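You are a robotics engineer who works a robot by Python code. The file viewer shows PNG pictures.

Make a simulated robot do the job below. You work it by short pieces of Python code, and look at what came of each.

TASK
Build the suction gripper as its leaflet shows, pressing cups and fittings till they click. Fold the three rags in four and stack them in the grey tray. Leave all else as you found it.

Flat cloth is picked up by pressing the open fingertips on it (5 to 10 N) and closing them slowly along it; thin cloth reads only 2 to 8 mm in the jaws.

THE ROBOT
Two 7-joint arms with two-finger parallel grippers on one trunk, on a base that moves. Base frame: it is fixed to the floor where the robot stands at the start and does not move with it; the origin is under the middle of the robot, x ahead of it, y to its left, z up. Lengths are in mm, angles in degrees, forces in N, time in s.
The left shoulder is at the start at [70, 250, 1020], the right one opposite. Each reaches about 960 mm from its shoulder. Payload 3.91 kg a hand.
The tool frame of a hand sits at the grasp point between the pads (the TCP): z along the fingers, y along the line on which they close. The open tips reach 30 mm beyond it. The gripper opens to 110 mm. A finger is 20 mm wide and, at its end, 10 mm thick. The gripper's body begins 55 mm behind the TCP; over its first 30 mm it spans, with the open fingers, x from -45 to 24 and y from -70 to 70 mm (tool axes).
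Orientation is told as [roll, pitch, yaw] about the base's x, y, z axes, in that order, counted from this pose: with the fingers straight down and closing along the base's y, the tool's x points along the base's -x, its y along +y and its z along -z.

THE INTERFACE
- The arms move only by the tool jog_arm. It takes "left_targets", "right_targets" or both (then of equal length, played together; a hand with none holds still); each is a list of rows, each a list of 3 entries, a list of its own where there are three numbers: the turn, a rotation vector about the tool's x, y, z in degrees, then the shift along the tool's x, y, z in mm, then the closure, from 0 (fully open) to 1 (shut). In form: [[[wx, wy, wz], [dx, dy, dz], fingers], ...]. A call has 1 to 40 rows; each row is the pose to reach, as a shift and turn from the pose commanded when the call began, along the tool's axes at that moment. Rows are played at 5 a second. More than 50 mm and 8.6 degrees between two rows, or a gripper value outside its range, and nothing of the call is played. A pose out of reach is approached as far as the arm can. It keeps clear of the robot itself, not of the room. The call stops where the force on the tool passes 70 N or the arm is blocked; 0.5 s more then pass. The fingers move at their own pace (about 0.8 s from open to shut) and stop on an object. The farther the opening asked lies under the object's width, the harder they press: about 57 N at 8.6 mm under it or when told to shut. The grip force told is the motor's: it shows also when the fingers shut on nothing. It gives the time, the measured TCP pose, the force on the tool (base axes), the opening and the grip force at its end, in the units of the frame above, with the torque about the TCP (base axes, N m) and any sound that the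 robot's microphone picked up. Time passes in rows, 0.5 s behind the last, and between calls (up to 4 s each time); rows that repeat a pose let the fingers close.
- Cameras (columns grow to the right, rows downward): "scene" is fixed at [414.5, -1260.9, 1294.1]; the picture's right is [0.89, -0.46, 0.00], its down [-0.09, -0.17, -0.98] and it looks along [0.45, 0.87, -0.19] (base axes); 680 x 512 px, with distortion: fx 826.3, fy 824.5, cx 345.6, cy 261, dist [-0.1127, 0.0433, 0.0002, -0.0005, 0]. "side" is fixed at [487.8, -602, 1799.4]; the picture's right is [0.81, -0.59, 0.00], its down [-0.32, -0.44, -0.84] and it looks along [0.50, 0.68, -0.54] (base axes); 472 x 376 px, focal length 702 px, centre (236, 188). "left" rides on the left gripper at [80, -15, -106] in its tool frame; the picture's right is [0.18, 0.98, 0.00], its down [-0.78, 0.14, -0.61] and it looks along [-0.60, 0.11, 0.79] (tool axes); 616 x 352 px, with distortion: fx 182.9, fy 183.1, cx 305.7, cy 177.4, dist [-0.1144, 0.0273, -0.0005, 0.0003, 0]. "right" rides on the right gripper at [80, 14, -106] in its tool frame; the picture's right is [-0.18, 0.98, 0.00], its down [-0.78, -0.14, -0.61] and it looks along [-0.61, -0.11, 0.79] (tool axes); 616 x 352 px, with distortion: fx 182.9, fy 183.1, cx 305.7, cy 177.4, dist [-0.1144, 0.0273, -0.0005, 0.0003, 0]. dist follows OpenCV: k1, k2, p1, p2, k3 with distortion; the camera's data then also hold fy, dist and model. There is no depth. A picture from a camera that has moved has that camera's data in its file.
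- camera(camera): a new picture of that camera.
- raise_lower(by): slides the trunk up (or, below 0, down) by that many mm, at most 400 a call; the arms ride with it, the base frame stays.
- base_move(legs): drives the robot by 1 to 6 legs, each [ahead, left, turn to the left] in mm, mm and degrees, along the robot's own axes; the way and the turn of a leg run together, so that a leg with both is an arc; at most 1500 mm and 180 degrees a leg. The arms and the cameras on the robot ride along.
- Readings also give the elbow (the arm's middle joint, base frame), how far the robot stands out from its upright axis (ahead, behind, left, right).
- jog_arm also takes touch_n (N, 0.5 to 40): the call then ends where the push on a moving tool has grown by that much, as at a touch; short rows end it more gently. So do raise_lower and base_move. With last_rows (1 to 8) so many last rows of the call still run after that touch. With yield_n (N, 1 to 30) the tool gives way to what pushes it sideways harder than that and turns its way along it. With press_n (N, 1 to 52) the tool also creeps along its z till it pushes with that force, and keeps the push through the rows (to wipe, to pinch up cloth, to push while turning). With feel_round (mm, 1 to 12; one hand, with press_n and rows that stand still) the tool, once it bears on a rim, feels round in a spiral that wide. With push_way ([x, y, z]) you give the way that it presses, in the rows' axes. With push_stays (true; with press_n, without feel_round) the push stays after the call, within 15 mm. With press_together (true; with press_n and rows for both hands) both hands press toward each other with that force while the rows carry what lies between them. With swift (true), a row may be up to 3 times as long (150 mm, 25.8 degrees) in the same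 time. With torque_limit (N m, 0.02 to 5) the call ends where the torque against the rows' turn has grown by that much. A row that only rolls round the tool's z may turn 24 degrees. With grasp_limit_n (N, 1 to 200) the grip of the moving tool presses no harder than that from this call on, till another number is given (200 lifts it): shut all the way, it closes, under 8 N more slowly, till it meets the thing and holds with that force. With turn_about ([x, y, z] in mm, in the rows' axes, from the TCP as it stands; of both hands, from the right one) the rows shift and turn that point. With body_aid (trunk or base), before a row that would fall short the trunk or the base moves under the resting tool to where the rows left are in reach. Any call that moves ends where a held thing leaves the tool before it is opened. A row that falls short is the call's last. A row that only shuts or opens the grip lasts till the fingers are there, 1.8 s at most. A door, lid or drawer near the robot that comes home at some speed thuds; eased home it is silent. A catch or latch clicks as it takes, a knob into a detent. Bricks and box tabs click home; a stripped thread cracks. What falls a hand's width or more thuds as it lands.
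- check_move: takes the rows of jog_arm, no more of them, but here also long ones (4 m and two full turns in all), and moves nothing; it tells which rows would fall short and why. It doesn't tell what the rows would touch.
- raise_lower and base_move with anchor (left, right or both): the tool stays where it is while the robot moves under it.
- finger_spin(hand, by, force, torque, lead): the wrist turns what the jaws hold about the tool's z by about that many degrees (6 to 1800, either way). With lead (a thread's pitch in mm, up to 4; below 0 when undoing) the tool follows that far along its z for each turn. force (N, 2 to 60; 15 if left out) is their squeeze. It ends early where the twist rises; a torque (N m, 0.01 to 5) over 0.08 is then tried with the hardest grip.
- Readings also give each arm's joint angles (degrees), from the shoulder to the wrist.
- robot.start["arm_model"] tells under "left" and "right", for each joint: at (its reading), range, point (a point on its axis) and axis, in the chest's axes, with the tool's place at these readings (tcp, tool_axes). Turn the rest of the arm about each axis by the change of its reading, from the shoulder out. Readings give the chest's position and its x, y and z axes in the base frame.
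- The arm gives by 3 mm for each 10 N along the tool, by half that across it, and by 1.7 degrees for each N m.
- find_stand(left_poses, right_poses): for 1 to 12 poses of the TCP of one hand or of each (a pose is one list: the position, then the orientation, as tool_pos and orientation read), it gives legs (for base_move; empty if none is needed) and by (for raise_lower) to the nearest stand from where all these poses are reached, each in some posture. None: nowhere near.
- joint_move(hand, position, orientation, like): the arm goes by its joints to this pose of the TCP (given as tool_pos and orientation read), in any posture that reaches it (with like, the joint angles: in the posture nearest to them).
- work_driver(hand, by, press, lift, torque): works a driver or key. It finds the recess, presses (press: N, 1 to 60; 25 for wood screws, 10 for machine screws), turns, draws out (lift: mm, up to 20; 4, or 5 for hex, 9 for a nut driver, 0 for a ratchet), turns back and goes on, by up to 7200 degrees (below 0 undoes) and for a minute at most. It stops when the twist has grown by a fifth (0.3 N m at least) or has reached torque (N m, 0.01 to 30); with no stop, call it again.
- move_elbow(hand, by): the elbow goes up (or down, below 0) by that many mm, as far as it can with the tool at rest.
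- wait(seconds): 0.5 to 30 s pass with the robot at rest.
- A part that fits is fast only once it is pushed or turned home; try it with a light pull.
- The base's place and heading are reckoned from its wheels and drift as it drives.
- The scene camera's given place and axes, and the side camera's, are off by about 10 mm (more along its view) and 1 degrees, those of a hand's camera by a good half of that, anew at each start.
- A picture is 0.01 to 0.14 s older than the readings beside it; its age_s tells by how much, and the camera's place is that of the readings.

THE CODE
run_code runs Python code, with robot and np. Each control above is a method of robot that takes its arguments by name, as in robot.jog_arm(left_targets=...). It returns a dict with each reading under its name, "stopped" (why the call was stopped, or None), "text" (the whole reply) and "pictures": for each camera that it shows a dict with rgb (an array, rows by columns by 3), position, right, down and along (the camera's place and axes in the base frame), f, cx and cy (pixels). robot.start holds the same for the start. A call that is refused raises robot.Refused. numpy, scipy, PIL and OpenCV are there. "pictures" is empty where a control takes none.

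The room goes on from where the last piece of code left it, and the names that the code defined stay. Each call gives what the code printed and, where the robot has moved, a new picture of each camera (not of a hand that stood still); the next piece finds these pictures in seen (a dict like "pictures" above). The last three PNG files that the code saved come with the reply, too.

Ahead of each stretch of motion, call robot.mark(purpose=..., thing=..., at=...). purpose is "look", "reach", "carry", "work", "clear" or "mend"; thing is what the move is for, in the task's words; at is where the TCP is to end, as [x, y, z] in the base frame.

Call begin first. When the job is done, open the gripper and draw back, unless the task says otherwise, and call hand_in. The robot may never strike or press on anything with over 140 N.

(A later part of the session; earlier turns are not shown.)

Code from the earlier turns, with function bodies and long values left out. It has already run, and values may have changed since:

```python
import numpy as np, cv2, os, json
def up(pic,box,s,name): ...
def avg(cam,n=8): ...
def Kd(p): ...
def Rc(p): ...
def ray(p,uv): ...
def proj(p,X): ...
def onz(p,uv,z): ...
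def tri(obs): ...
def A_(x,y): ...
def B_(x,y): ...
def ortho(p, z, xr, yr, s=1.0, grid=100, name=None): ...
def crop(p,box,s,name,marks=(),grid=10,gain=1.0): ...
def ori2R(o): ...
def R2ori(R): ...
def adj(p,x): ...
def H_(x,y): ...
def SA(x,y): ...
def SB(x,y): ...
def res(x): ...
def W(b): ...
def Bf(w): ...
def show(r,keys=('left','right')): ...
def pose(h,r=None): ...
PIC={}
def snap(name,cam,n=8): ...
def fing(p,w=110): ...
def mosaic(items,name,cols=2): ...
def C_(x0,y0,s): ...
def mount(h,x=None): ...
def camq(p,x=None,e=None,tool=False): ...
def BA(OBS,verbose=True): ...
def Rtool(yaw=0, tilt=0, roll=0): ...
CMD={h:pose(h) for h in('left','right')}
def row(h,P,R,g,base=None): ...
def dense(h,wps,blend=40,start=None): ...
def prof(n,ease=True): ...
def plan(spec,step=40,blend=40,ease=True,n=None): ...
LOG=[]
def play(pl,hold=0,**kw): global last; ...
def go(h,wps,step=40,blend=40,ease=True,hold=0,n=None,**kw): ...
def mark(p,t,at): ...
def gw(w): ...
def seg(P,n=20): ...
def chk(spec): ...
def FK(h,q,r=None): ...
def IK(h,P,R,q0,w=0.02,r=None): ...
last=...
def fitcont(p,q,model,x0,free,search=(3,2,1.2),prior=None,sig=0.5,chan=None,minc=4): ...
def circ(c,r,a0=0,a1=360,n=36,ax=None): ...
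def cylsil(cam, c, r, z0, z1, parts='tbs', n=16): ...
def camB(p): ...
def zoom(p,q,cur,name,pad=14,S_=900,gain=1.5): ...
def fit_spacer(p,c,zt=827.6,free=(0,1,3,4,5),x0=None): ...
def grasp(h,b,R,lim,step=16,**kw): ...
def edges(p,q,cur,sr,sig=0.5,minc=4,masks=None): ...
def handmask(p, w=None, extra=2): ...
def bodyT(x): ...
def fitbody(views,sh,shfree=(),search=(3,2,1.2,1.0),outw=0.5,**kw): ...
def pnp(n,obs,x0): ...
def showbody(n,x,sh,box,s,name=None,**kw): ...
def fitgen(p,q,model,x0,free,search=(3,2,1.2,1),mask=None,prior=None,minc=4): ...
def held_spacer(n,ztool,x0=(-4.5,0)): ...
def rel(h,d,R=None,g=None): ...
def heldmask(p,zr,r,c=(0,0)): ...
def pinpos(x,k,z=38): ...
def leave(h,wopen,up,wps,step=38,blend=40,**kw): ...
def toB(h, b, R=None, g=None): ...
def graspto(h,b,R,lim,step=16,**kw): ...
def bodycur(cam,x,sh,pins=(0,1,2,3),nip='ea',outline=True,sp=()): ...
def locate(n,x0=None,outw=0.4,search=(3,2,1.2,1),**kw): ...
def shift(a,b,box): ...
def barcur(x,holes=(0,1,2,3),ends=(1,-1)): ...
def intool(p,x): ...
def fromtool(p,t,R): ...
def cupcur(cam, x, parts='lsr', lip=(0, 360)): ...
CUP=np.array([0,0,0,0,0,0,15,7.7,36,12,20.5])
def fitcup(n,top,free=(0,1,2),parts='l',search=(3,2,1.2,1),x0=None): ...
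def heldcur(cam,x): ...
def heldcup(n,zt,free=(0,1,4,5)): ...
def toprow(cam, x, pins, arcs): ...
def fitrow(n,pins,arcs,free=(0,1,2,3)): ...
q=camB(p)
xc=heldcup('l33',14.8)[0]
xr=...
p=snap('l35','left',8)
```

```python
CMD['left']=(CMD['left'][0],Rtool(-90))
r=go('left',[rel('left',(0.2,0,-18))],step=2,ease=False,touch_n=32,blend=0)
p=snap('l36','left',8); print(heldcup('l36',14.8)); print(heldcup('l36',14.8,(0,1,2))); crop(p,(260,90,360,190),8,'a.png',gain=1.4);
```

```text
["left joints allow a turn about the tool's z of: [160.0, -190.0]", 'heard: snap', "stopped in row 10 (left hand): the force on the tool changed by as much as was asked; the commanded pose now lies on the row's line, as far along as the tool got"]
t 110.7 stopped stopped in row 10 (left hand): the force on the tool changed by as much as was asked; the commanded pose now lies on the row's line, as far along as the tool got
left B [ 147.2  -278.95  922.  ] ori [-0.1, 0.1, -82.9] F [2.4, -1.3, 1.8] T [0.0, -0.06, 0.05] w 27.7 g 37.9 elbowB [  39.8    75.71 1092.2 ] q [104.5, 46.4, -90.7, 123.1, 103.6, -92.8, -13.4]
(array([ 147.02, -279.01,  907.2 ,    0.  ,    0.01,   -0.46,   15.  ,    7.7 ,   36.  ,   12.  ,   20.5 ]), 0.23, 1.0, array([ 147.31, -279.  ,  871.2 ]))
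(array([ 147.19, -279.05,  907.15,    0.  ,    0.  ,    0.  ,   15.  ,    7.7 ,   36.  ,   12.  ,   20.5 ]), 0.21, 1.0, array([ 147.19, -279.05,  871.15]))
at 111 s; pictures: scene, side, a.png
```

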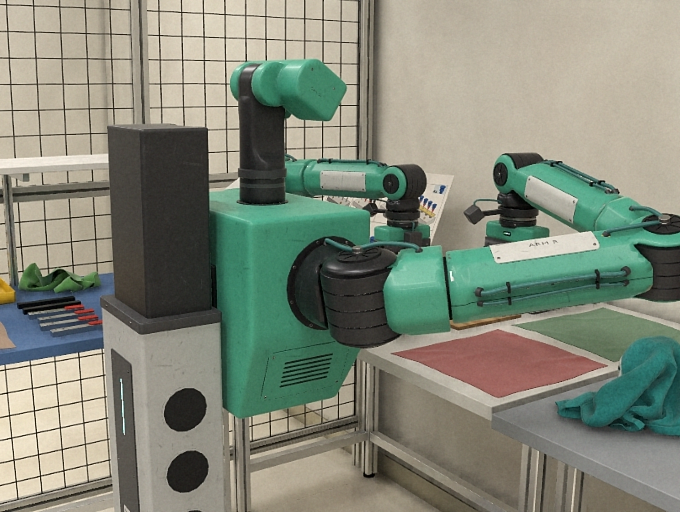

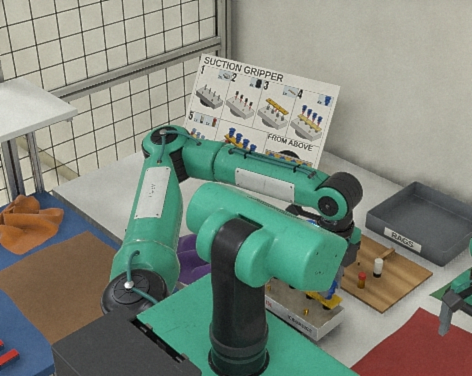

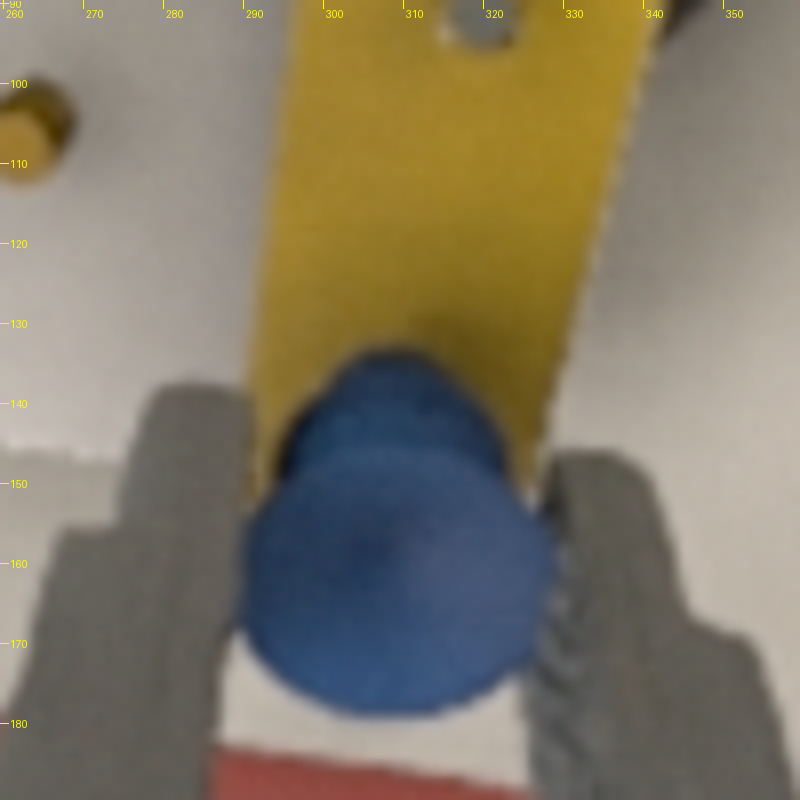

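```python
mark('work','cup 1 (light pull)',CMD['left'][0]+[0,0,2])
z0=Bf(last['left_tool_pos'])[2]
r=play({'left':[rel('left',(0,0,1.2)),rel('left',(0,0,2.4))]},hold=1); print(Bf(last['left_tool_pos'])[2]-z0)
```

```text
["left joints allow a turn about the tool's z of: [160.0, -190.0]"]
t 111.4 stopped None
left B [ 146.79 -279.    922.  ] ori [-0.1, 0.1, -83.0] F [3.5, -1.8, -3.0] T [0.0, -0.14, -0.04] w 27.7 g 37.5 elbowB [  39.8    75.71 1092.2 ] q [104.5, 46.4, -90.7, 123.2, 103.6, -92.8, -13.3]
0.0
at 111 s; pictures: scene, side
```

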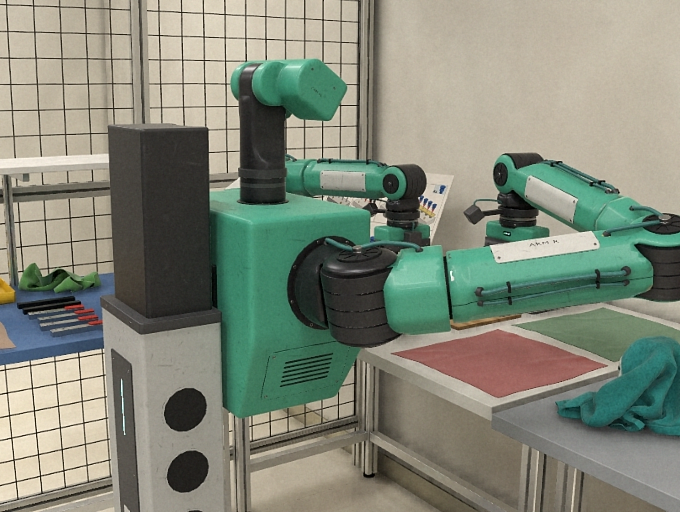

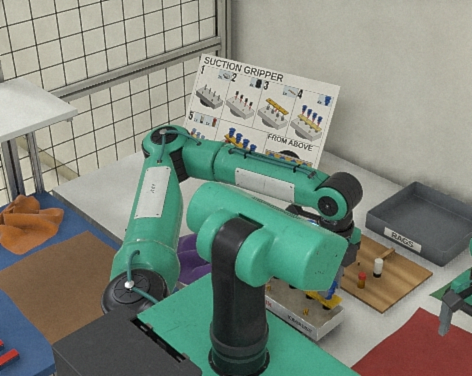

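```python
def fetchcup(i,v,pin,tag):
    mark('reach','cup %d'%i,W([339,v,863]))
    r=leave('left',44,36,[(W([330,v-2,945]),Rtool(-90)),(W([339,v,903]),Rtool(-90))],blend=[14,25],step=38)
    snap(tag+'a','left',10); x,e,k=fitcup(tag+'a',[339,v,847.8],free=(0,1)); print('cup',x[:3],e,k, fitcup(tag+'a',[339,v,847.8])[0][:3])
    if e>.35 or k<.7 or np.hypot(x[0]-339,x[1]-v)>5: print('not as expected'); return
    r=graspto('left',[x[0],x[1],862.7],Rtool(-90),40)
    if not 26<r['left_width']<30: print('grip odd'); return
    zt=Bf(last['left_tool_pos'])[2]-847.9
    mark('carry','cup %d'%i,W([*pin,921]))
    r=go('left',[rel('left',(0,0,100)),(W([pin[0]+6,pin[1],972]),Rtool(-90)),(W([*pin,950]),Rtool(-90))],step=34,blend=[45,10])
    p=snap(tag+'b','left',16); p['held']=heldmask(p,(15,),15)|heldmask(p,(15,36),12)|heldmask(p,(36,51),8)
    for fr in ((0,1),(0,1,4,5),(0,1,2,4,5)): print(heldcup(tag+'b',zt,fr))
    return zt
zt=fetchcup(2,-162,(145.5,-234.5),'c2')
if zt:
    p=PIC['c2b'];q=camB(p)
    xr,e,k,PP=fitrow('c2b',(0,1),(0,1,2)); print(xr,e,k,PP[2]); xc=heldcup('c2b',zt)[0]
    xq=locate('c2b',pins=(),search=(3,2,1.2,1),outw=.3); print(xq,pinpos(xq,2))
    crop(p,(240,0,370,200),6.5,'a.png',[proj(q,c) for c in toprow(q['position'],xr,(0,1),(0,1,2))+heldcur(q['position'],xc)],gain=1.3)
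```

```text
["left joints allow a turn about the tool's z of: [120.0, -220.0]"]
t 115.3 stopped None
left B [ 338.3  -161.68  901.4 ] ori [-0.1, -0.1, -83.1] F [0.5, 0.0, 0.3] T [0.0, 0.07, 0.01] w 43.7 g 0.1 elbowB [  48.26   72.42 1065.9 ] q [99.4, 45.7, -93.0, 88.2, 96.5, -93.9, -47.9]
cup [ 338.07 -161.94  847.8 ] 0.27 0.88 [ 338.3  -162.79  846.18]
["left joints allow a turn about the tool's z of: [120.0, -220.0]"]
t 117.8 stopped None
left B [ 337.53 -162.18  862.7 ] ori [-0.3, -0.2, -82.7] F [0.9, 0.0, 0.3] T [0.01, 0.0, 0.0] w 18.8 g 24.4 elbowB [  48.82   74.47 1048.1 ] q [96.0, 46.1, -93.4, 89.1, 94.2, -90.9, -47.1]
grip odd
at 118 s; pictures: scene, left, side
```

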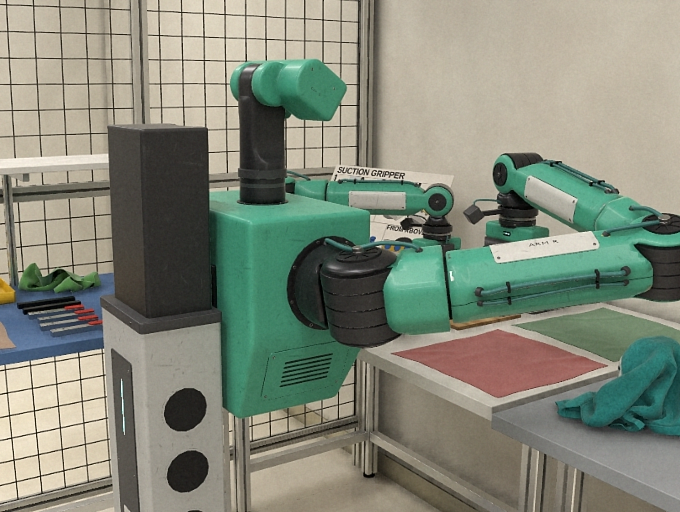

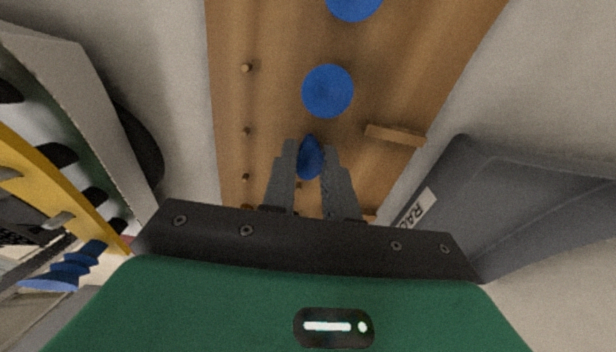

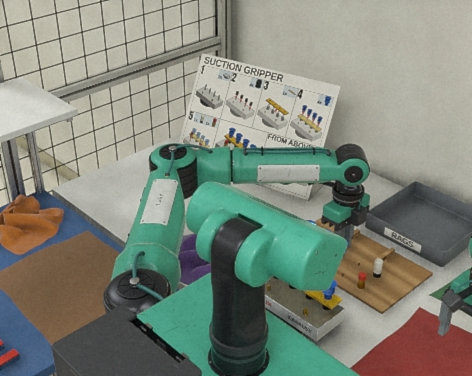

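```python
r=robot.wait(seconds=0.5); last=r; show(r,('left',))
p=snap('c2x','left',8); crop(p,(260,110,360,200),10,'a.png',gain=1.5);
```

```text
t 118.3 stopped None
left B [ 337.75 -162.11  862.6 ] ori [-0.2, 0.2, -82.7] F [0.3, -0.3, 0.2] T [0.04, 0.04, 0.01] w 17.6 g 34.1 elbowB [  49.84   74.54 1049.2 ] q [96.0, 46.0, -93.5, 89.1, 94.0, -91.0, -47.0]
at 118 s; pictures: scene, side, a.png
```

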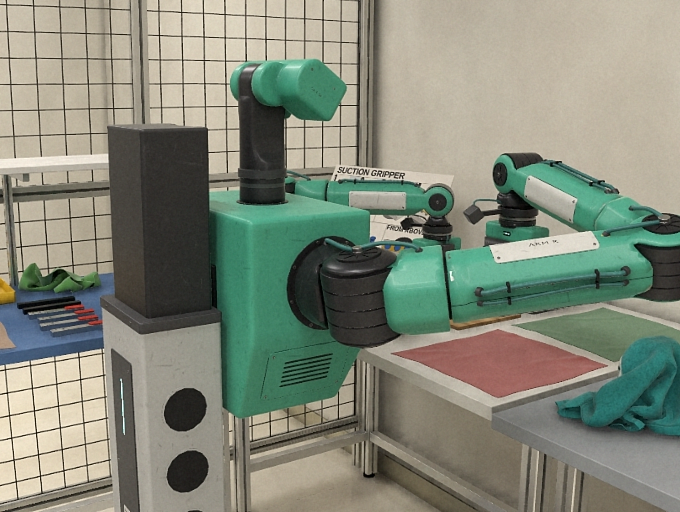

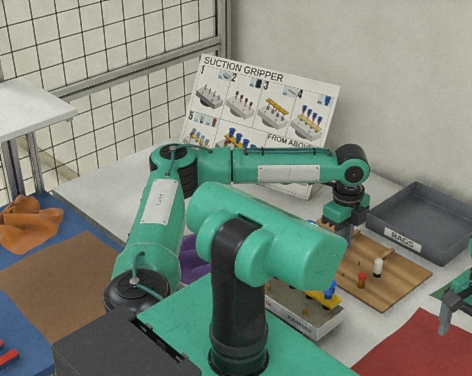

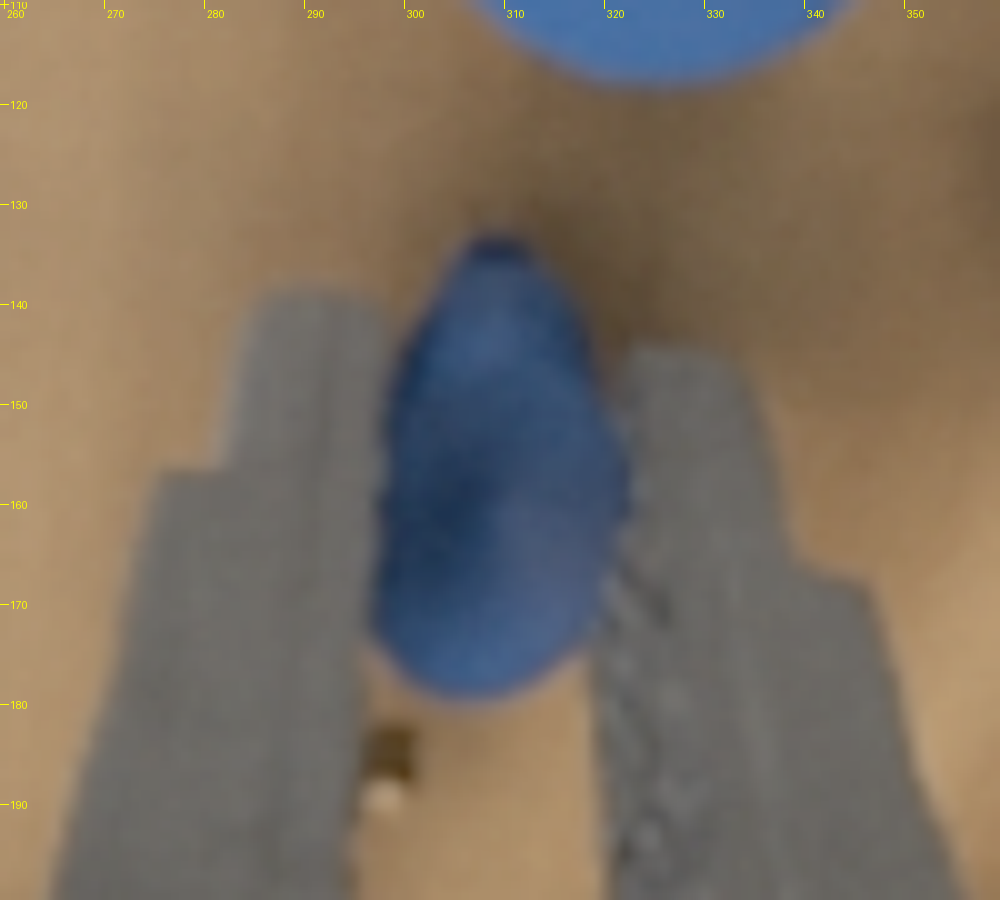

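```python
mark('mend','cup 2',CMD['left'][0])
r=play({'left':[(*CMD['left'],gw(38))]},grasp_limit_n=12)
p=snap('c2y','left',8); crop(p,(260,110,360,200),10,'a.png',gain=1.5); crop(p,(0,190,160,310),7,'b.png',gain=1.5);
```

```text
["left joints allow a turn about the tool's z of: [120.0, -220.0]"]
t 118.8 stopped None
left B [ 337.65 -162.1   862.6 ] ori [-0.2, 0.2, -82.7] F [0.3, -0.4, 0.0] T [0.05, 0.06, 0.0] w 37.5 g 0.0 elbowB [  49.82   74.44 1048.1 ] q [96.0, 46.0, -93.5, 89.1, 94.0, -91.0, -47.0]
at 119 s; pictures: scene, left, side, a.png, b.png
```

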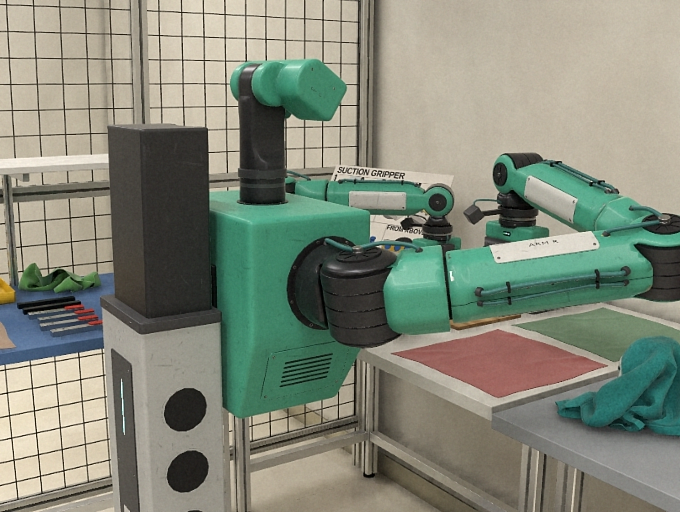

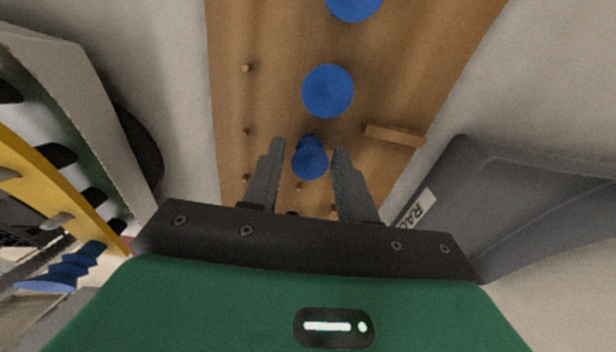

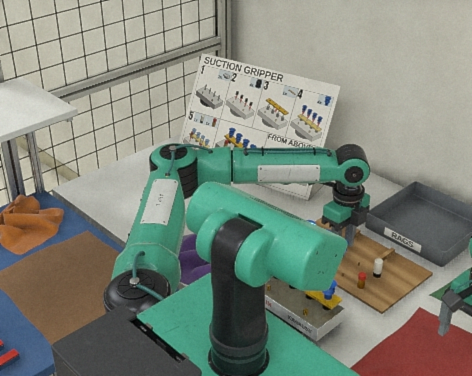

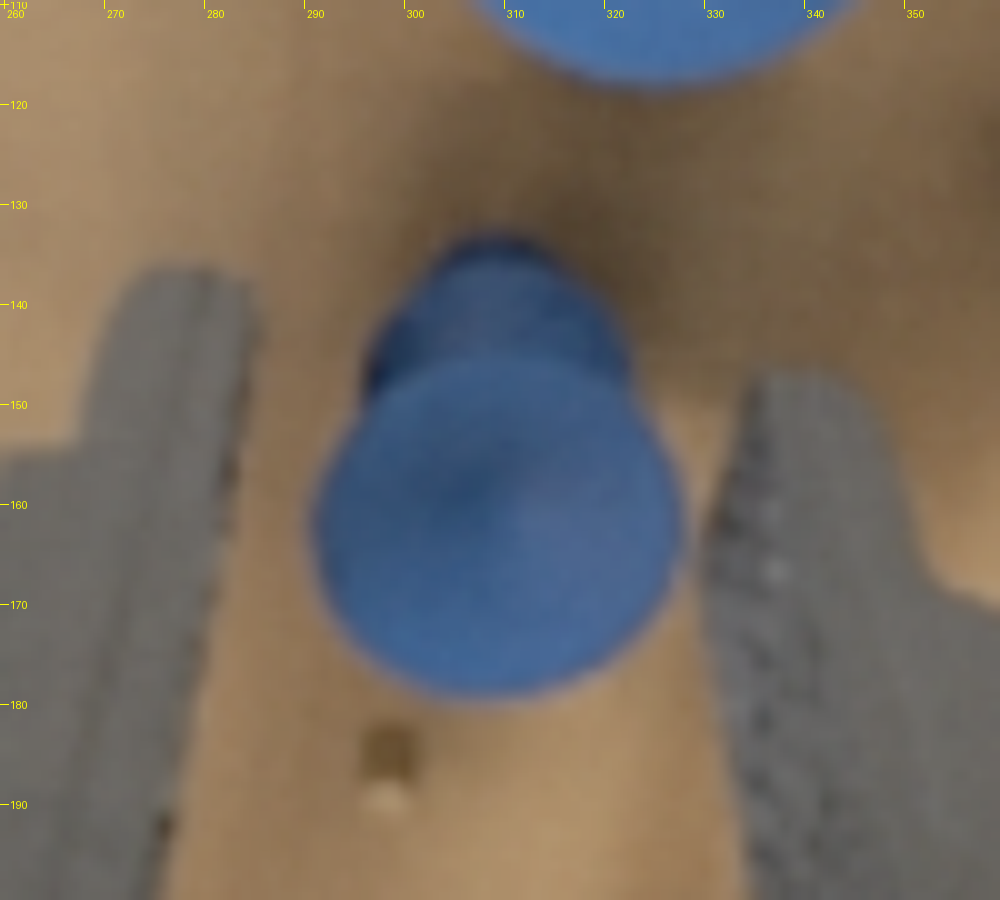

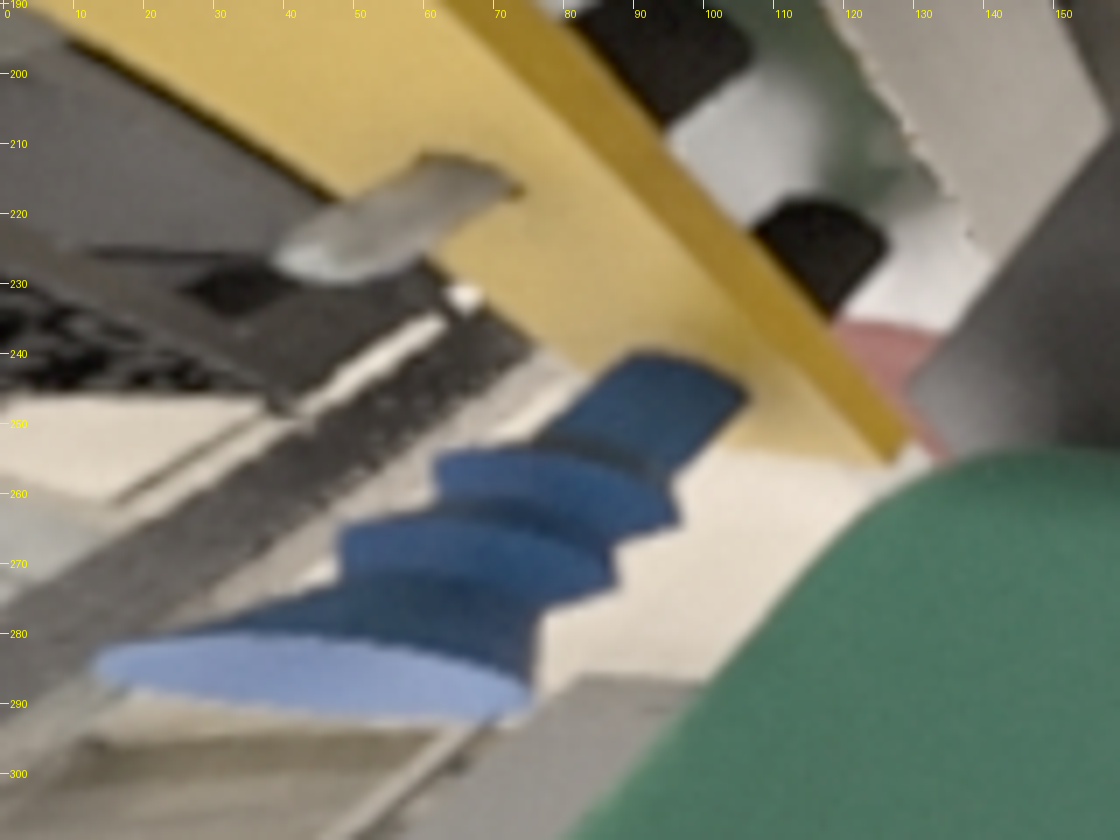

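```python
def ell(x): 
    a=np.radians(np.linspace(0,360,48)); return [np.c_[x[0]+x[3]*np.cos(a),x[1]+x[4]*np.sin(a),x[2]+0*a]]
p=snap('c2z','left',8)
for n,cs in (('c2a',[(338,-162),(338.5,-112)]),('c2y',[(338,-162),(338.5,-112)]),('c2z',[(338,-162),(338.5,-112)]),('l31',[(338.7,-212),(338.8,-162)]),('l32',[(338.7,-162)])):
    for c in cs: print(n,fitgen(PIC[n],camB(PIC[n]),ell,[*c,847.8,15,15],(0,1,3,4),mask=handmask(PIC[n],extra=1)))
print(LOG[-3:])
```

```text
c2a (array([ 338.11, -161.99,  847.8 ,   14.78,   14.98]), 0.19, 0.88)
c2a (array([ 338.58, -112.08,  847.8 ,   15.07,   15.09]), 0.11, 1.0)
c2y (array([ 337.94, -162.14,  847.8 ,   13.43,   14.88]), 0.17, 0.9)
c2y (array([ 338.04, -112.52,  847.8 ,   15.04,   15.13]), 0.14, 1.0)
c2z (array([ 337.97, -162.15,  847.8 ,   13.44,   14.89]), 0.22, 0.9)
c2z (array([ 338.04, -112.52,  847.8 ,   15.05,   15.14]), 0.14, 1.0)
l31 (array([ 338.64, -211.87,  847.8 ,   14.77,   15.1 ]), 0.14, 0.92)
l31 (array([ 338.93, -162.08,  847.8 ,   15.03,   15.14]), 0.08, 1.0)
l32 (array([ 338.62, -162.48,  847.8 ,   15.1 ,   15.13]), 0.13, 1.0)
["time: 115.3\nleft_tool_pos: [1426.9, 286.0, 901.4]\nleft_orientation: [-0.1, -0.1, -83.1]\nleft_wrist_force: [0.5, 0.0, 0.3]\nleft_torque: [0.0, 0.07, 0.01]\nleft_width: 43.7\nleft_grip_force: 0.1\nleft_joint angles: [99.4, 45.7, -93.0, 88.2, 96.5, -93.9, -47.9]\nleft_elbow: [1109.8, 481.9, 1065.9]\nright_tool_pos: [1310.6, -151.3, 961.1]\nright_orientation: [0.0, 0.2, 7.2]\nright_wrist_force: [-0.2, -0.1, -0.1]\nright_torque: [0.01, -0.03, -0.01]\nright_width: 110.0\nright_grip_force: 0.2\nright_joint angles: [100.4, 38.8, -80.6, 116.3, 104.5, -100.5, 79.7]\nright_elbow: [1266.8, -514.2, 1080.9]\nleft joints allow a turn about the tool's z of: [120.0, -220.0]\ntrunk travel left (down,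 up): [-455.0, 485.0]\nrobot x, y, heading: [820.6, -79.8, 7.4]\nstands out: [710.0, 290.0, 600.0, 560.0]\nchest position: [824.3, -81.3, 1018.9]\nchest axes: [[0.9917, 0.1284, -0.0041], [-0.1284, 0.9917, -0.0003], [0.004, 0.0009, 1.0]]", "time: 117.8\nleft_tool_pos: [1426.2, 285.4, 862.7]\nleft_orientation: [-0.3, -0.2, -82.7]\nleft_wrist_force: [0.9, 0.0, 0.3]\nleft_mean force: [0.27, -0.01, 0.22]\nleft_torque: [0.01, 0.0, 0.0]\nleft_width: 18.8\nleft_grip_force: 24.4\nleft_joint angles: [96.0, 46.1, -93.4, 89.1, 94.2, -90.9, -47.1]\nleft_elbow: [1110.1, 484.0, 1048.1]\nright_tool_pos: [1310.7, -151.2, 961.0]\nright_orientation: [0.0, 0.2, 7.2]\nright_wrist_force: [-0.3, -0.1, -0.2]\nright_mean force: [-0.31, -0.1, -0.17]\nright_torque: [0.0, -0.03, -0.01]\nright_width: 110.0\nright_grip_force: 0.1\nright_joint angles: [100.4, 38.8, -80.6, 116.3, 104.5, -100.5, 79.7]\nright_elbow: [1266.8, -514.2, 1080.9]\nleft joints allow a turn about the tool's z of: [120.0, -220.0]\ntrunk travel left (down, up): [-455.0, 485.0]\nrobot x, y, heading: [820.6, -79.8, 7.4]\nstands out: [710.0, 290.0, 600.0, 560.0]\nchest position: [824.4, -81.2, 1018.9]\nchest axes: [[0.9917, 0.1283, -0.0042], [-0.1283, 0.9917, -0.0004], [0.0041, 0.0009, 1.0]]", "time: 118.8\nleft_tool_pos: [1426.3, 285.5, 862.6]\nleft_orientation: [-0.2, 0.2, -82.7]\nleft_wrist_force: [0.3, -0.4, 0.0]\nleft_mean force: [0.28, -0.41, 0.05]\nleft_torque: [0.05, 0.06, 0.0]\nleft_width: 37.5\nleft_grip_force: 0.0\nleft_joint angles: [96.0, 46.0, -93.5, 89.1, 94.0, -91.0, -47.0]\nleft_elbow: [1111.1, 484.1, 1048.1]\nright_tool_pos: [1310.7, -151.2, 961.0]\nright_orientation: [0.0, 0.2, 7.2]\nright_wrist_force: [-0.2, -0.1, -0.4]\nright_mean force: [-0.33, -0.1, -0.18]\nright_torque: [0.02, -0.01, -0.01]\nright_width: 110.0\nright_grip_force: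 0.0\nright_joint angles: [100.4, 38.8, -80.6, 116.3, 104.5, -100.5, 79.7]\nright_elbow: [1266.8, -514.2, 1080.9]\nleft joints allow a turn about the tool's z of: [120.0, -220.0]\ntrunk travel left (down, up): [-455.0, 485.0]\nrobot x, y, heading: [820.6, -79.8, 7.4]\nstands out: [710.0, 290.0, 600.0, 560.0]\nchest position: [824.3, -81.3, 1018.9]\nchest axes: [[0.9917, 0.1284, -0.0041], [-0.1284, 0.9917, -0.0004], [0.004, 0.0009, 1.0]]"]
at 119 s; pictures: none, as the robot has not moved
```

```python
r=robot.wait(seconds=2); last=r
p=snap('c2w','left',8); print(fitgen(p,camB(p),ell,[338,-162,847.8,14,15],(0,1,3,4),mask=handmask(p,extra=1)))
```

```text
(array([ 337.88, -162.16,  847.8 ,   14.79,   14.88]), 0.17, 0.85)
at 121 s; pictures: scene, side
```

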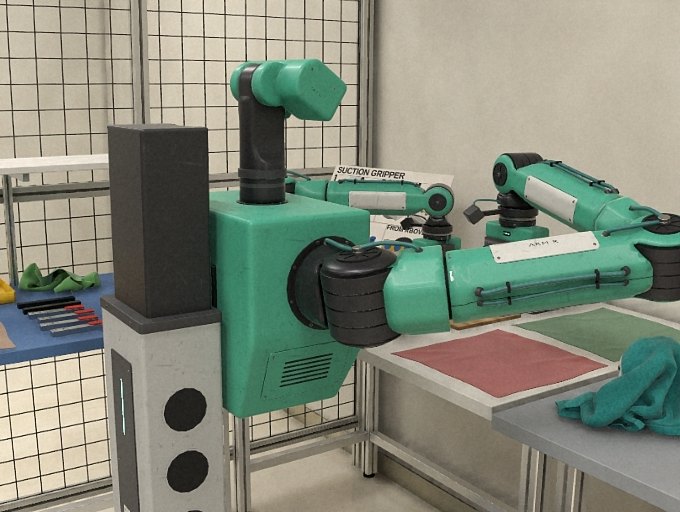

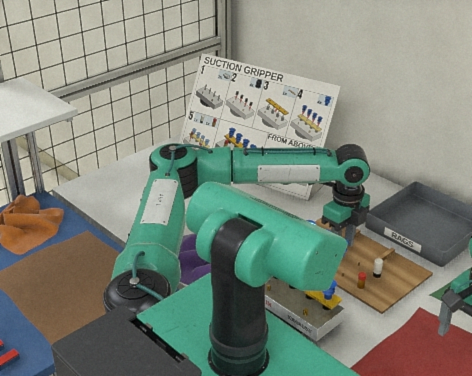

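```python
mark('reach','cup 2',CMD['left'][0])
r=play({'left':[(*CMD['left'],1.0)]},grasp_limit_n=10)
p=snap('c2v','left',8); crop(p,(260,110,360,200),10,'a.png',gain=1.5);
```

```text
["left joints allow a turn about the tool's z of: [120.0, -220.0]"]
t 122.1 stopped None
left B [ 337.42 -162.27  862.5 ] ori [-0.1, -0.1, -82.7] F [0.1, 0.2, 0.1] T [-0.02, 0.02, 0.0] w 24.4 g 4.8 elbowB [  48.73   74.58 1052.1 ] q [96.5, 46.1, -94.4, 89.2, 94.5, -90.2, -47.1]
at 122 s; pictures: scene, left, side, a.png
```

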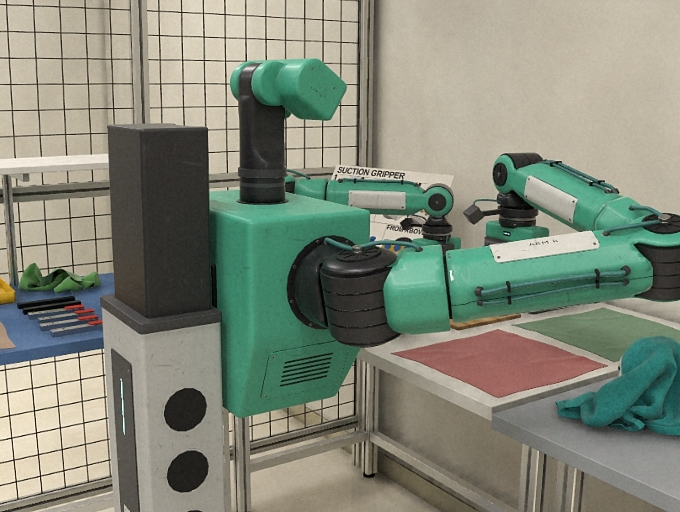

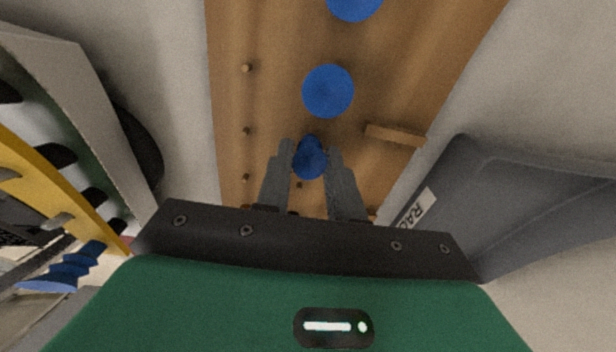

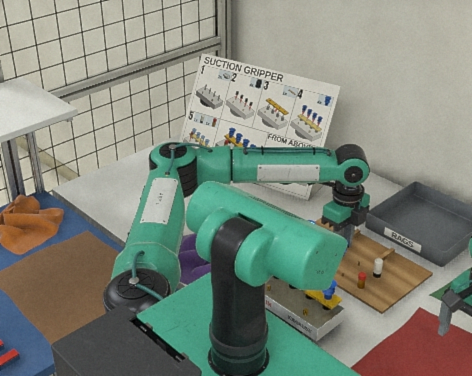

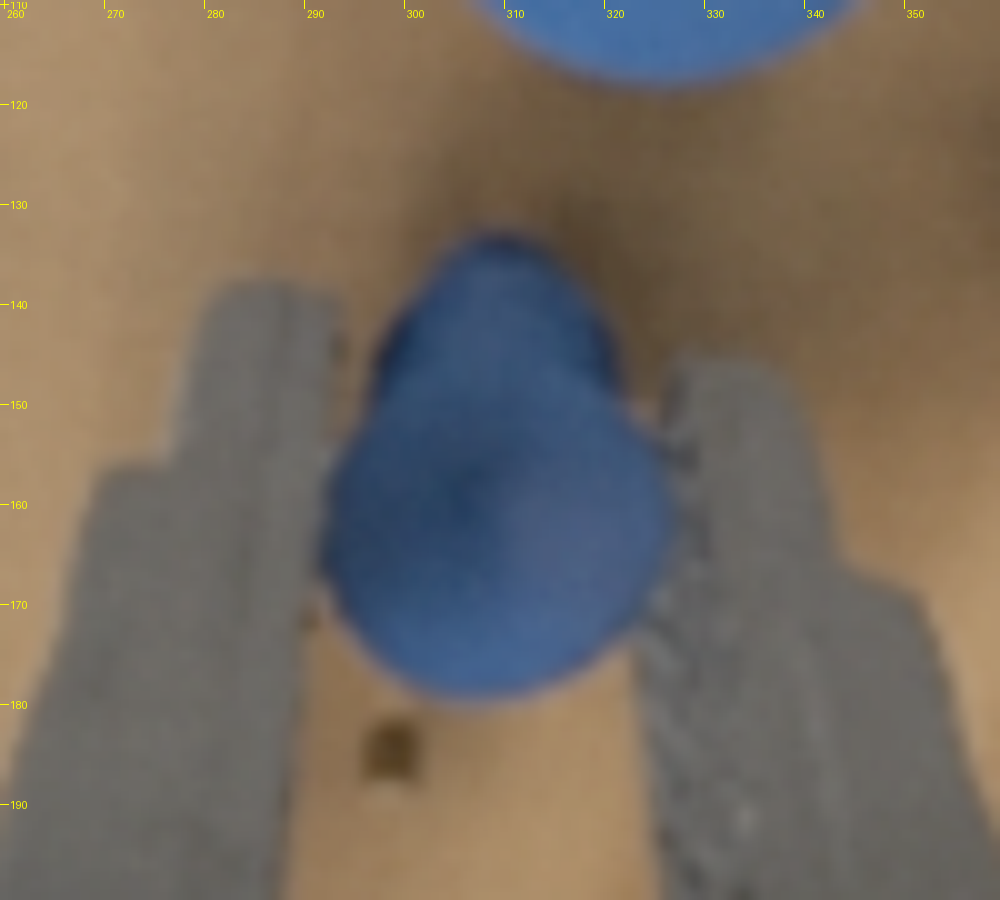

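```python
def heldcur(cam,x):
    R,t=bodyT(np.r_[x[:3],0,x[4:6]]); c=(cam-t)@R; a=np.degrees(np.arctan2(-c[1],-c[0])); s=np.array([1-x[3],1,1])
    out=[circ([0,0,0],x[6],a-50,a+50,24),circ([0,0,0],x[6],a+112,a+132,5),circ([0,0,0],x[6],a+228,a+248,5),circ([0,0,-x[8]],x[7],a+130,a+230,20),circ([0,0,-x[10]],x[9],a+105,a+138,8),circ([0,0,-x[10]],x[9],a+222,a+255,8)]
    return [(o*s)@R.T+t for o in out]
def heldcup(n,zt,free=(0,1,3,4,5)):
    p=PIC[n];q=camB(p); x=CUP.copy(); x[:3]=Bf(p['tp']+p['tR']@np.array([0,0,zt])); x[3]=max(0,1-(p['w']+1.8)/30)
    x,e,k=fitgen(p,q,lambda x:heldcur(q['position'],x),x,free,search=(3,2,1.2,1))
    R,t=bodyT(np.r_[x[:3],0,x[4:6]]); return x,e,k,t+R@np.array([0,0,-36])
def overpin(i,pin,tag,zt):
    mark('carry','cup %d'%i,W([*pin,921]))
    r=go('left',[rel('left',(0,0,100)),(W([pin[0]+6,pin[1],972]),Rtool(-90)),(W([*pin,951]),Rtool(-90))],step=34,blend=[45,10])
    p=snap(tag,'left',16); p['held']=heldmask(p,(15,),15)|heldmask(p,(15,36),12)|heldmask(p,(36,51),8)
    for fr in ((0,1,3),(0,1,3,4,5),(0,1,2,3,4,5)): x,e,k,b=heldcup(tag,zt,fr); print(x[:6],e,k,b)
zt=14.9
overpin(2,(145.8,-234.3),'c2b',zt)
p=PIC['c2b'];q=camB(p)
xr,e,k,PP=fitrow('c2b',(0,1),(0,1,2)); print(xr,e,k,PP[2]); xc=heldcup('c2b',zt)[0]
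xq=locate('c2b',pins=(),search=(3,2,1.2,1),outw=.3); print(xq,pinpos(xq,2))
crop(p,(240,0,370,200),6.5,'a.png',[proj(q,c) for c in toprow(q['position'],xr,(0,1),(0,1,2))+heldcur(q['position'],xc)],gain=1.3);
```

```text
["left joints allow a turn about the tool's z of: [150.0, -190.0]"]
t 124.7 stopped None
left B [ 145.05 -233.72  949.8 ] ori [-0.1, 0.0, -82.7] F [0.2, -0.3, 0.1] T [0.04, 0.04, -0.01] w 24.6 g 18.4 elbowB [   4.49  107.38 1093.9 ] q [106.7, 52.9, -88.8, 123.2, 106.4, -96.5, -18.7]
[ 145.16 -233.94  934.9     0.1     0.      0.  ] 0.25 0.96 [ 145.16 -233.94  898.9 ]
[ 144.99 -234.06  934.9     0.1     0.32   -0.51] 0.18 0.96 [ 145.3  -233.86  898.9 ]
[ 145.12 -234.87  933.95    0.08    1.     -0.51] 0.17 0.97 [ 145.45 -234.24  897.95]
[ 145.82 -211.87  869.34    1.33    0.      0.     11.5     3.4 ] 0.42 0.69 [ 146.34 -234.37  880.84]
[ 125.89 -213.03  842.13    1.05    0.      0.  ] [ 145.51 -235.17  880.13]
at 125 s; pictures: scene, left, side, a.png
```

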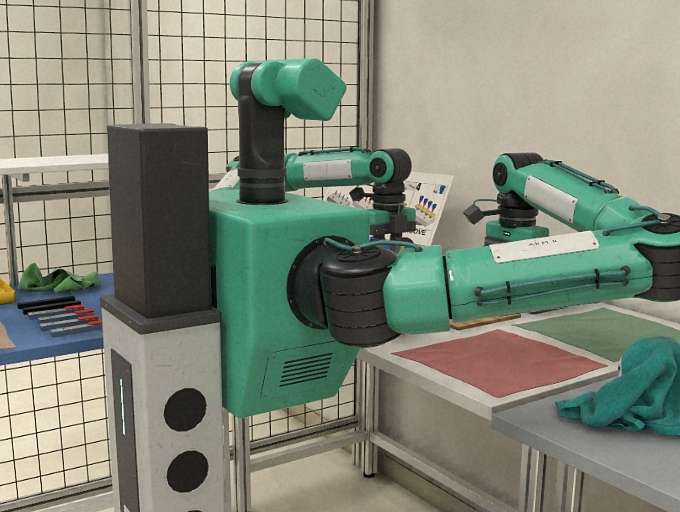

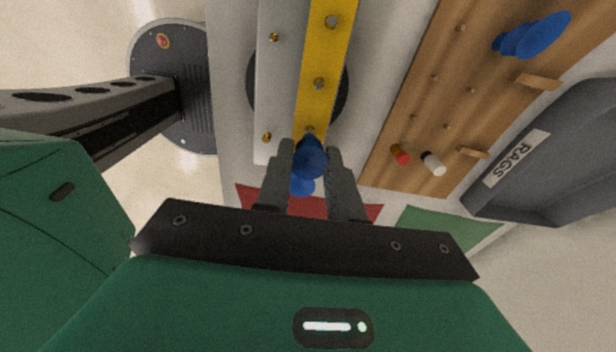

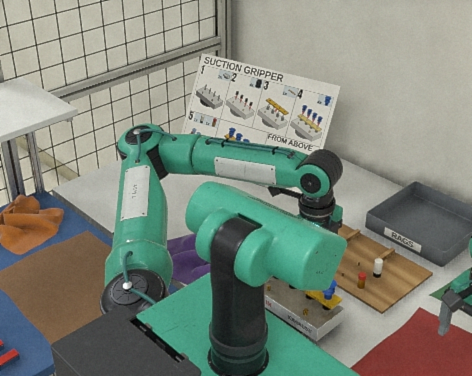

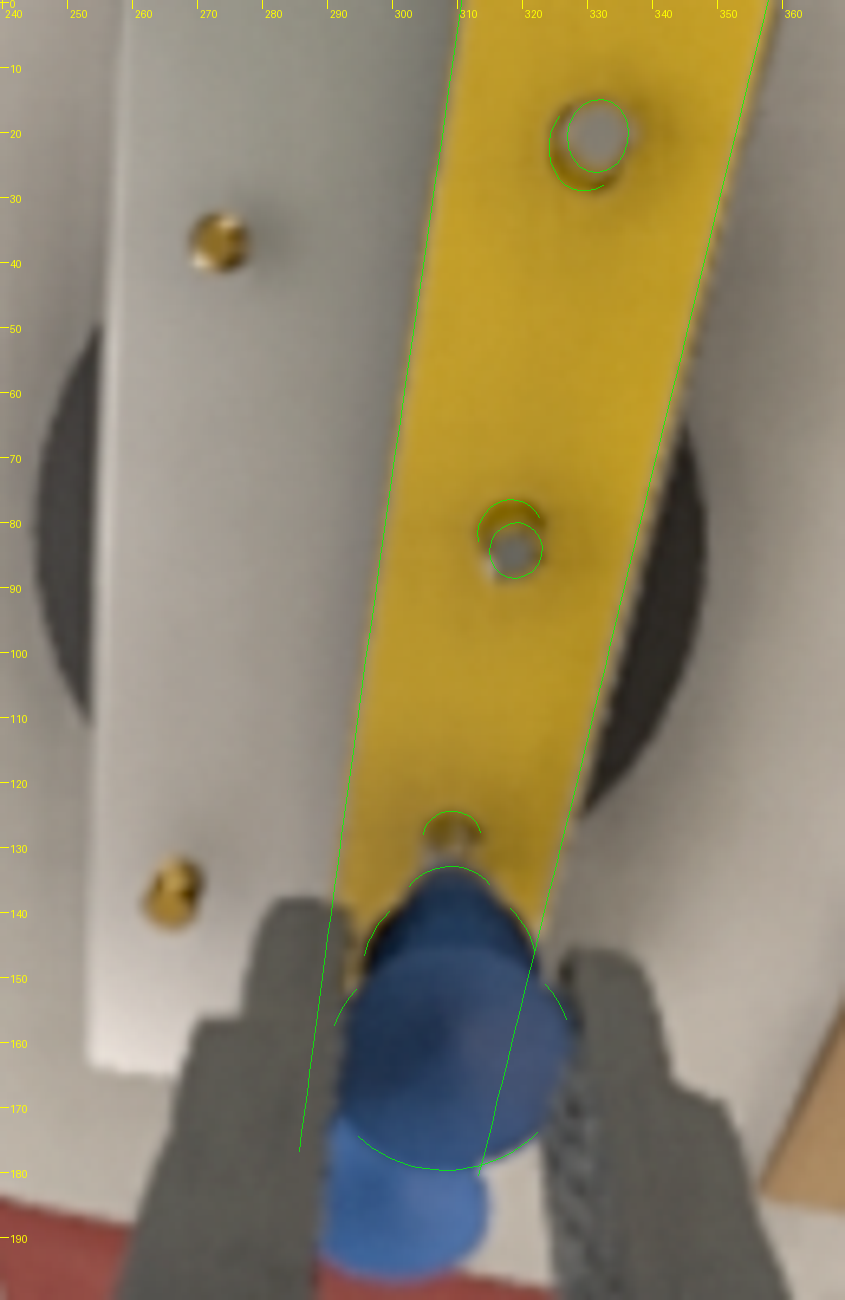

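```python
mark('work','cup 2',W([145.5,-234.4,921]))
r=go('left',[rel('left',(0.3,-0.5,-4)),rel('left',(0.3,-0.5,-14)),rel('left',(0.3,-0.5,-28))],step=3,ease=False,touch_n=14,blend=0)
p=snap('c2c','left',8); print(heldcup('c2c',zt)); crop(p,(260,90,360,190),8,'a.png',gain=1.4);
```

```text
["left joints allow a turn about the tool's z of: [150.0, -190.0]"]
t 127.1 stopped None
left B [ 145.14 -233.83  923.  ] ori [-0.3, -0.1, -82.7] F [0.7, -0.3, 1.3] T [0.02, 0.08, 0.01] w 28.6 g 13.4 elbowB [   5.72  109.14 1080.9 ] q [104.0, 53.3, -90.0, 124.3, 103.4, -94.5, -18.5]
(array([ 145.09, -234.61,  908.1 ,   -0.02,    0.79,   -0.47,   15.  ,    7.7 ,   36.  ,   12.  ,   20.5 ]), 0.29, 1.0, array([ 145.39, -234.12,  872.1 ]))
at 127 s; pictures: scene, left, side, a.png
```

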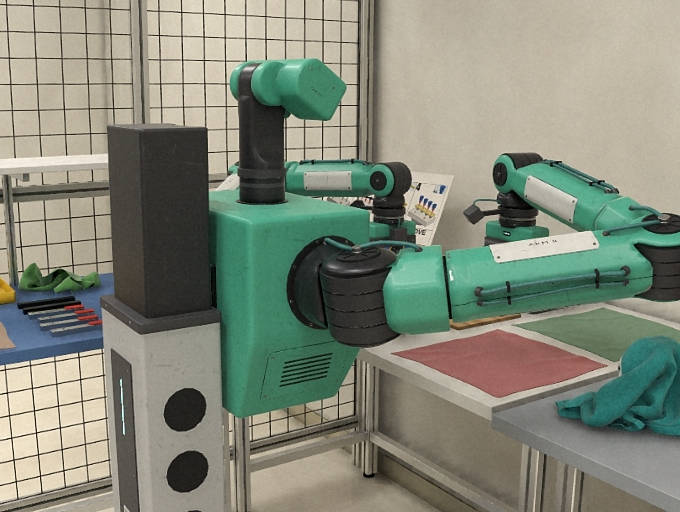

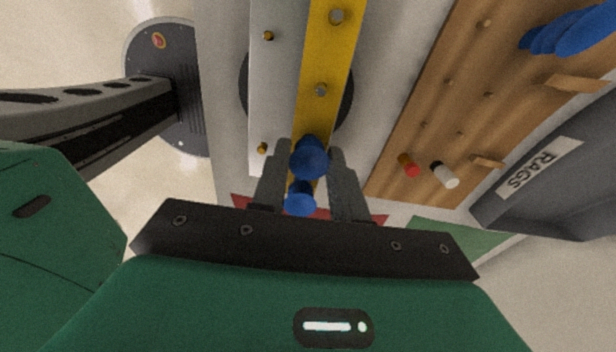

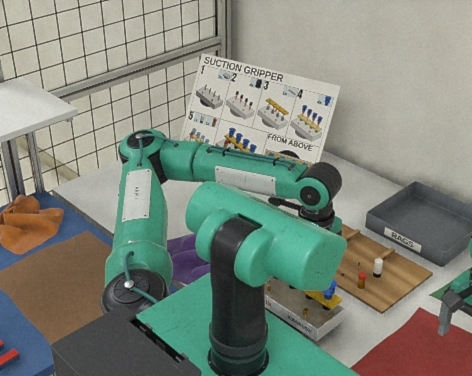

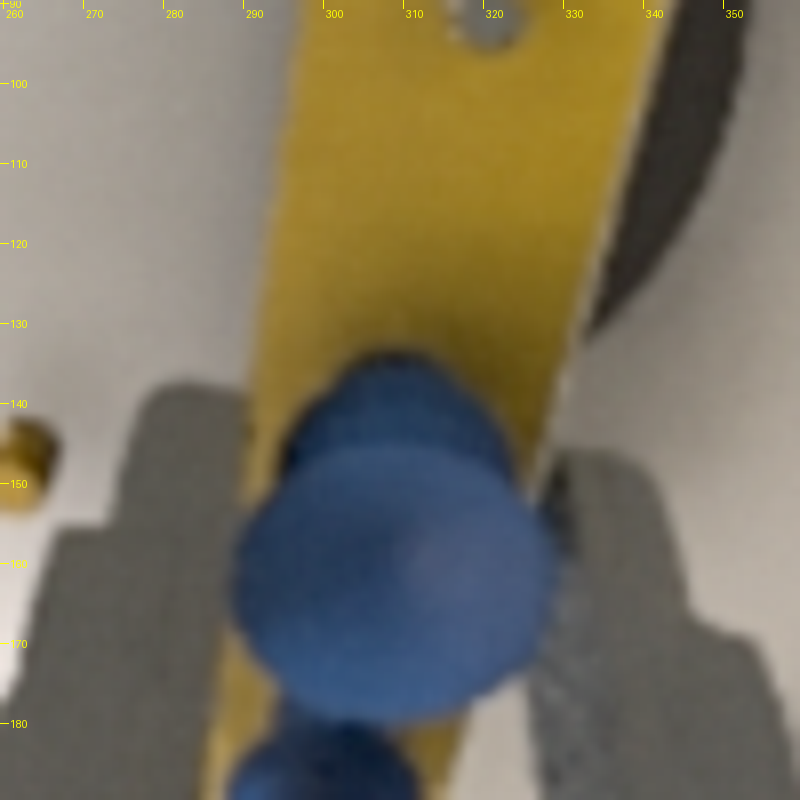

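```python
def presshome(what,lim=35,force=30,depth=16,R=None):
    if R is not None: CMD['left']=(CMD['left'][0],R)
    z0=Bf(last['left_tool_pos'])[2]
    r=go('left',[rel('left',(0,0,-depth))],step=1.8,ease=False,touch_n=force,grasp_limit_n=lim)
    print('sank',z0-Bf(last['left_tool_pos'])[2])
    if 'snap' not in r['text'] and 'click' not in r['text']: print('no snap'); return False
    z0=Bf(last['left_tool_pos'])[2]; up=max(1.5,(r['left_wrist_force'][2]+4.5)*.4)
    r=play({'left':[rel('left',(0,0,up/2)),rel('left',(0,0,up))]},hold=1); print('rose',Bf(last['left_tool_pos'])[2]-z0)
    return r['left_wrist_force'][2]<-2
print(presshome('cup 2'))
p=snap('c2d','left',6); print(heldcup('c2d',zt,(0,1,2,3))); crop(p,(260,90,360,220),6,'a.png',gain=1.4);
```

```text
["left joints allow a turn about the tool's z of: [150.0, -190.0]", 'heard: snap', "stopped in row 9 (left hand): the force on the tool changed by as much as was asked; the commanded pose now lies on the row's line, as far along as the tool got"]
t 129.5 stopped stopped in row 9 (left hand): the force on the tool changed by as much as was asked; the commanded pose now lies on the row's line, as far along as the tool got
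left B [ 146.25 -234.58  921.6 ] ori [0.2, -0.1, -82.6] F [1.2, -1.8, 2.5] T [0.02, -0.13, 0.05] w 28.0 g 32.1 elbowB [   6.73  109.12 1079.1 ] q [103.5, 53.4, -89.6, 124.5, 102.7, -94.4, -18.3]
sank 1.3999999999999773
["left joints allow a turn about the tool's z of: [150.0, -190.0]"]
t 130.1 stopped None
left B [ 146.05 -234.55  921.6 ] ori [0.2, -0.2, -82.6] F [3.5, -2.5, -5.2] T [-0.03, -0.18, 0.02] w 28.0 g 31.4 elbowB [   5.65  109.35 1079.  ] q [103.5, 53.4, -89.6, 124.6, 102.7, -94.4, -18.2]
rose 0.0
True
(array([ 145.94, -233.98,  908.53,    0.01,    0.  ,    0.  ,   15.  ,    7.7 ,   36.  ,   12.  ,   20.5 ]), 0.23, 1.0, array([ 145.94, -233.98,  872.53]))
at 130 s; pictures: scene, side, a.png
```

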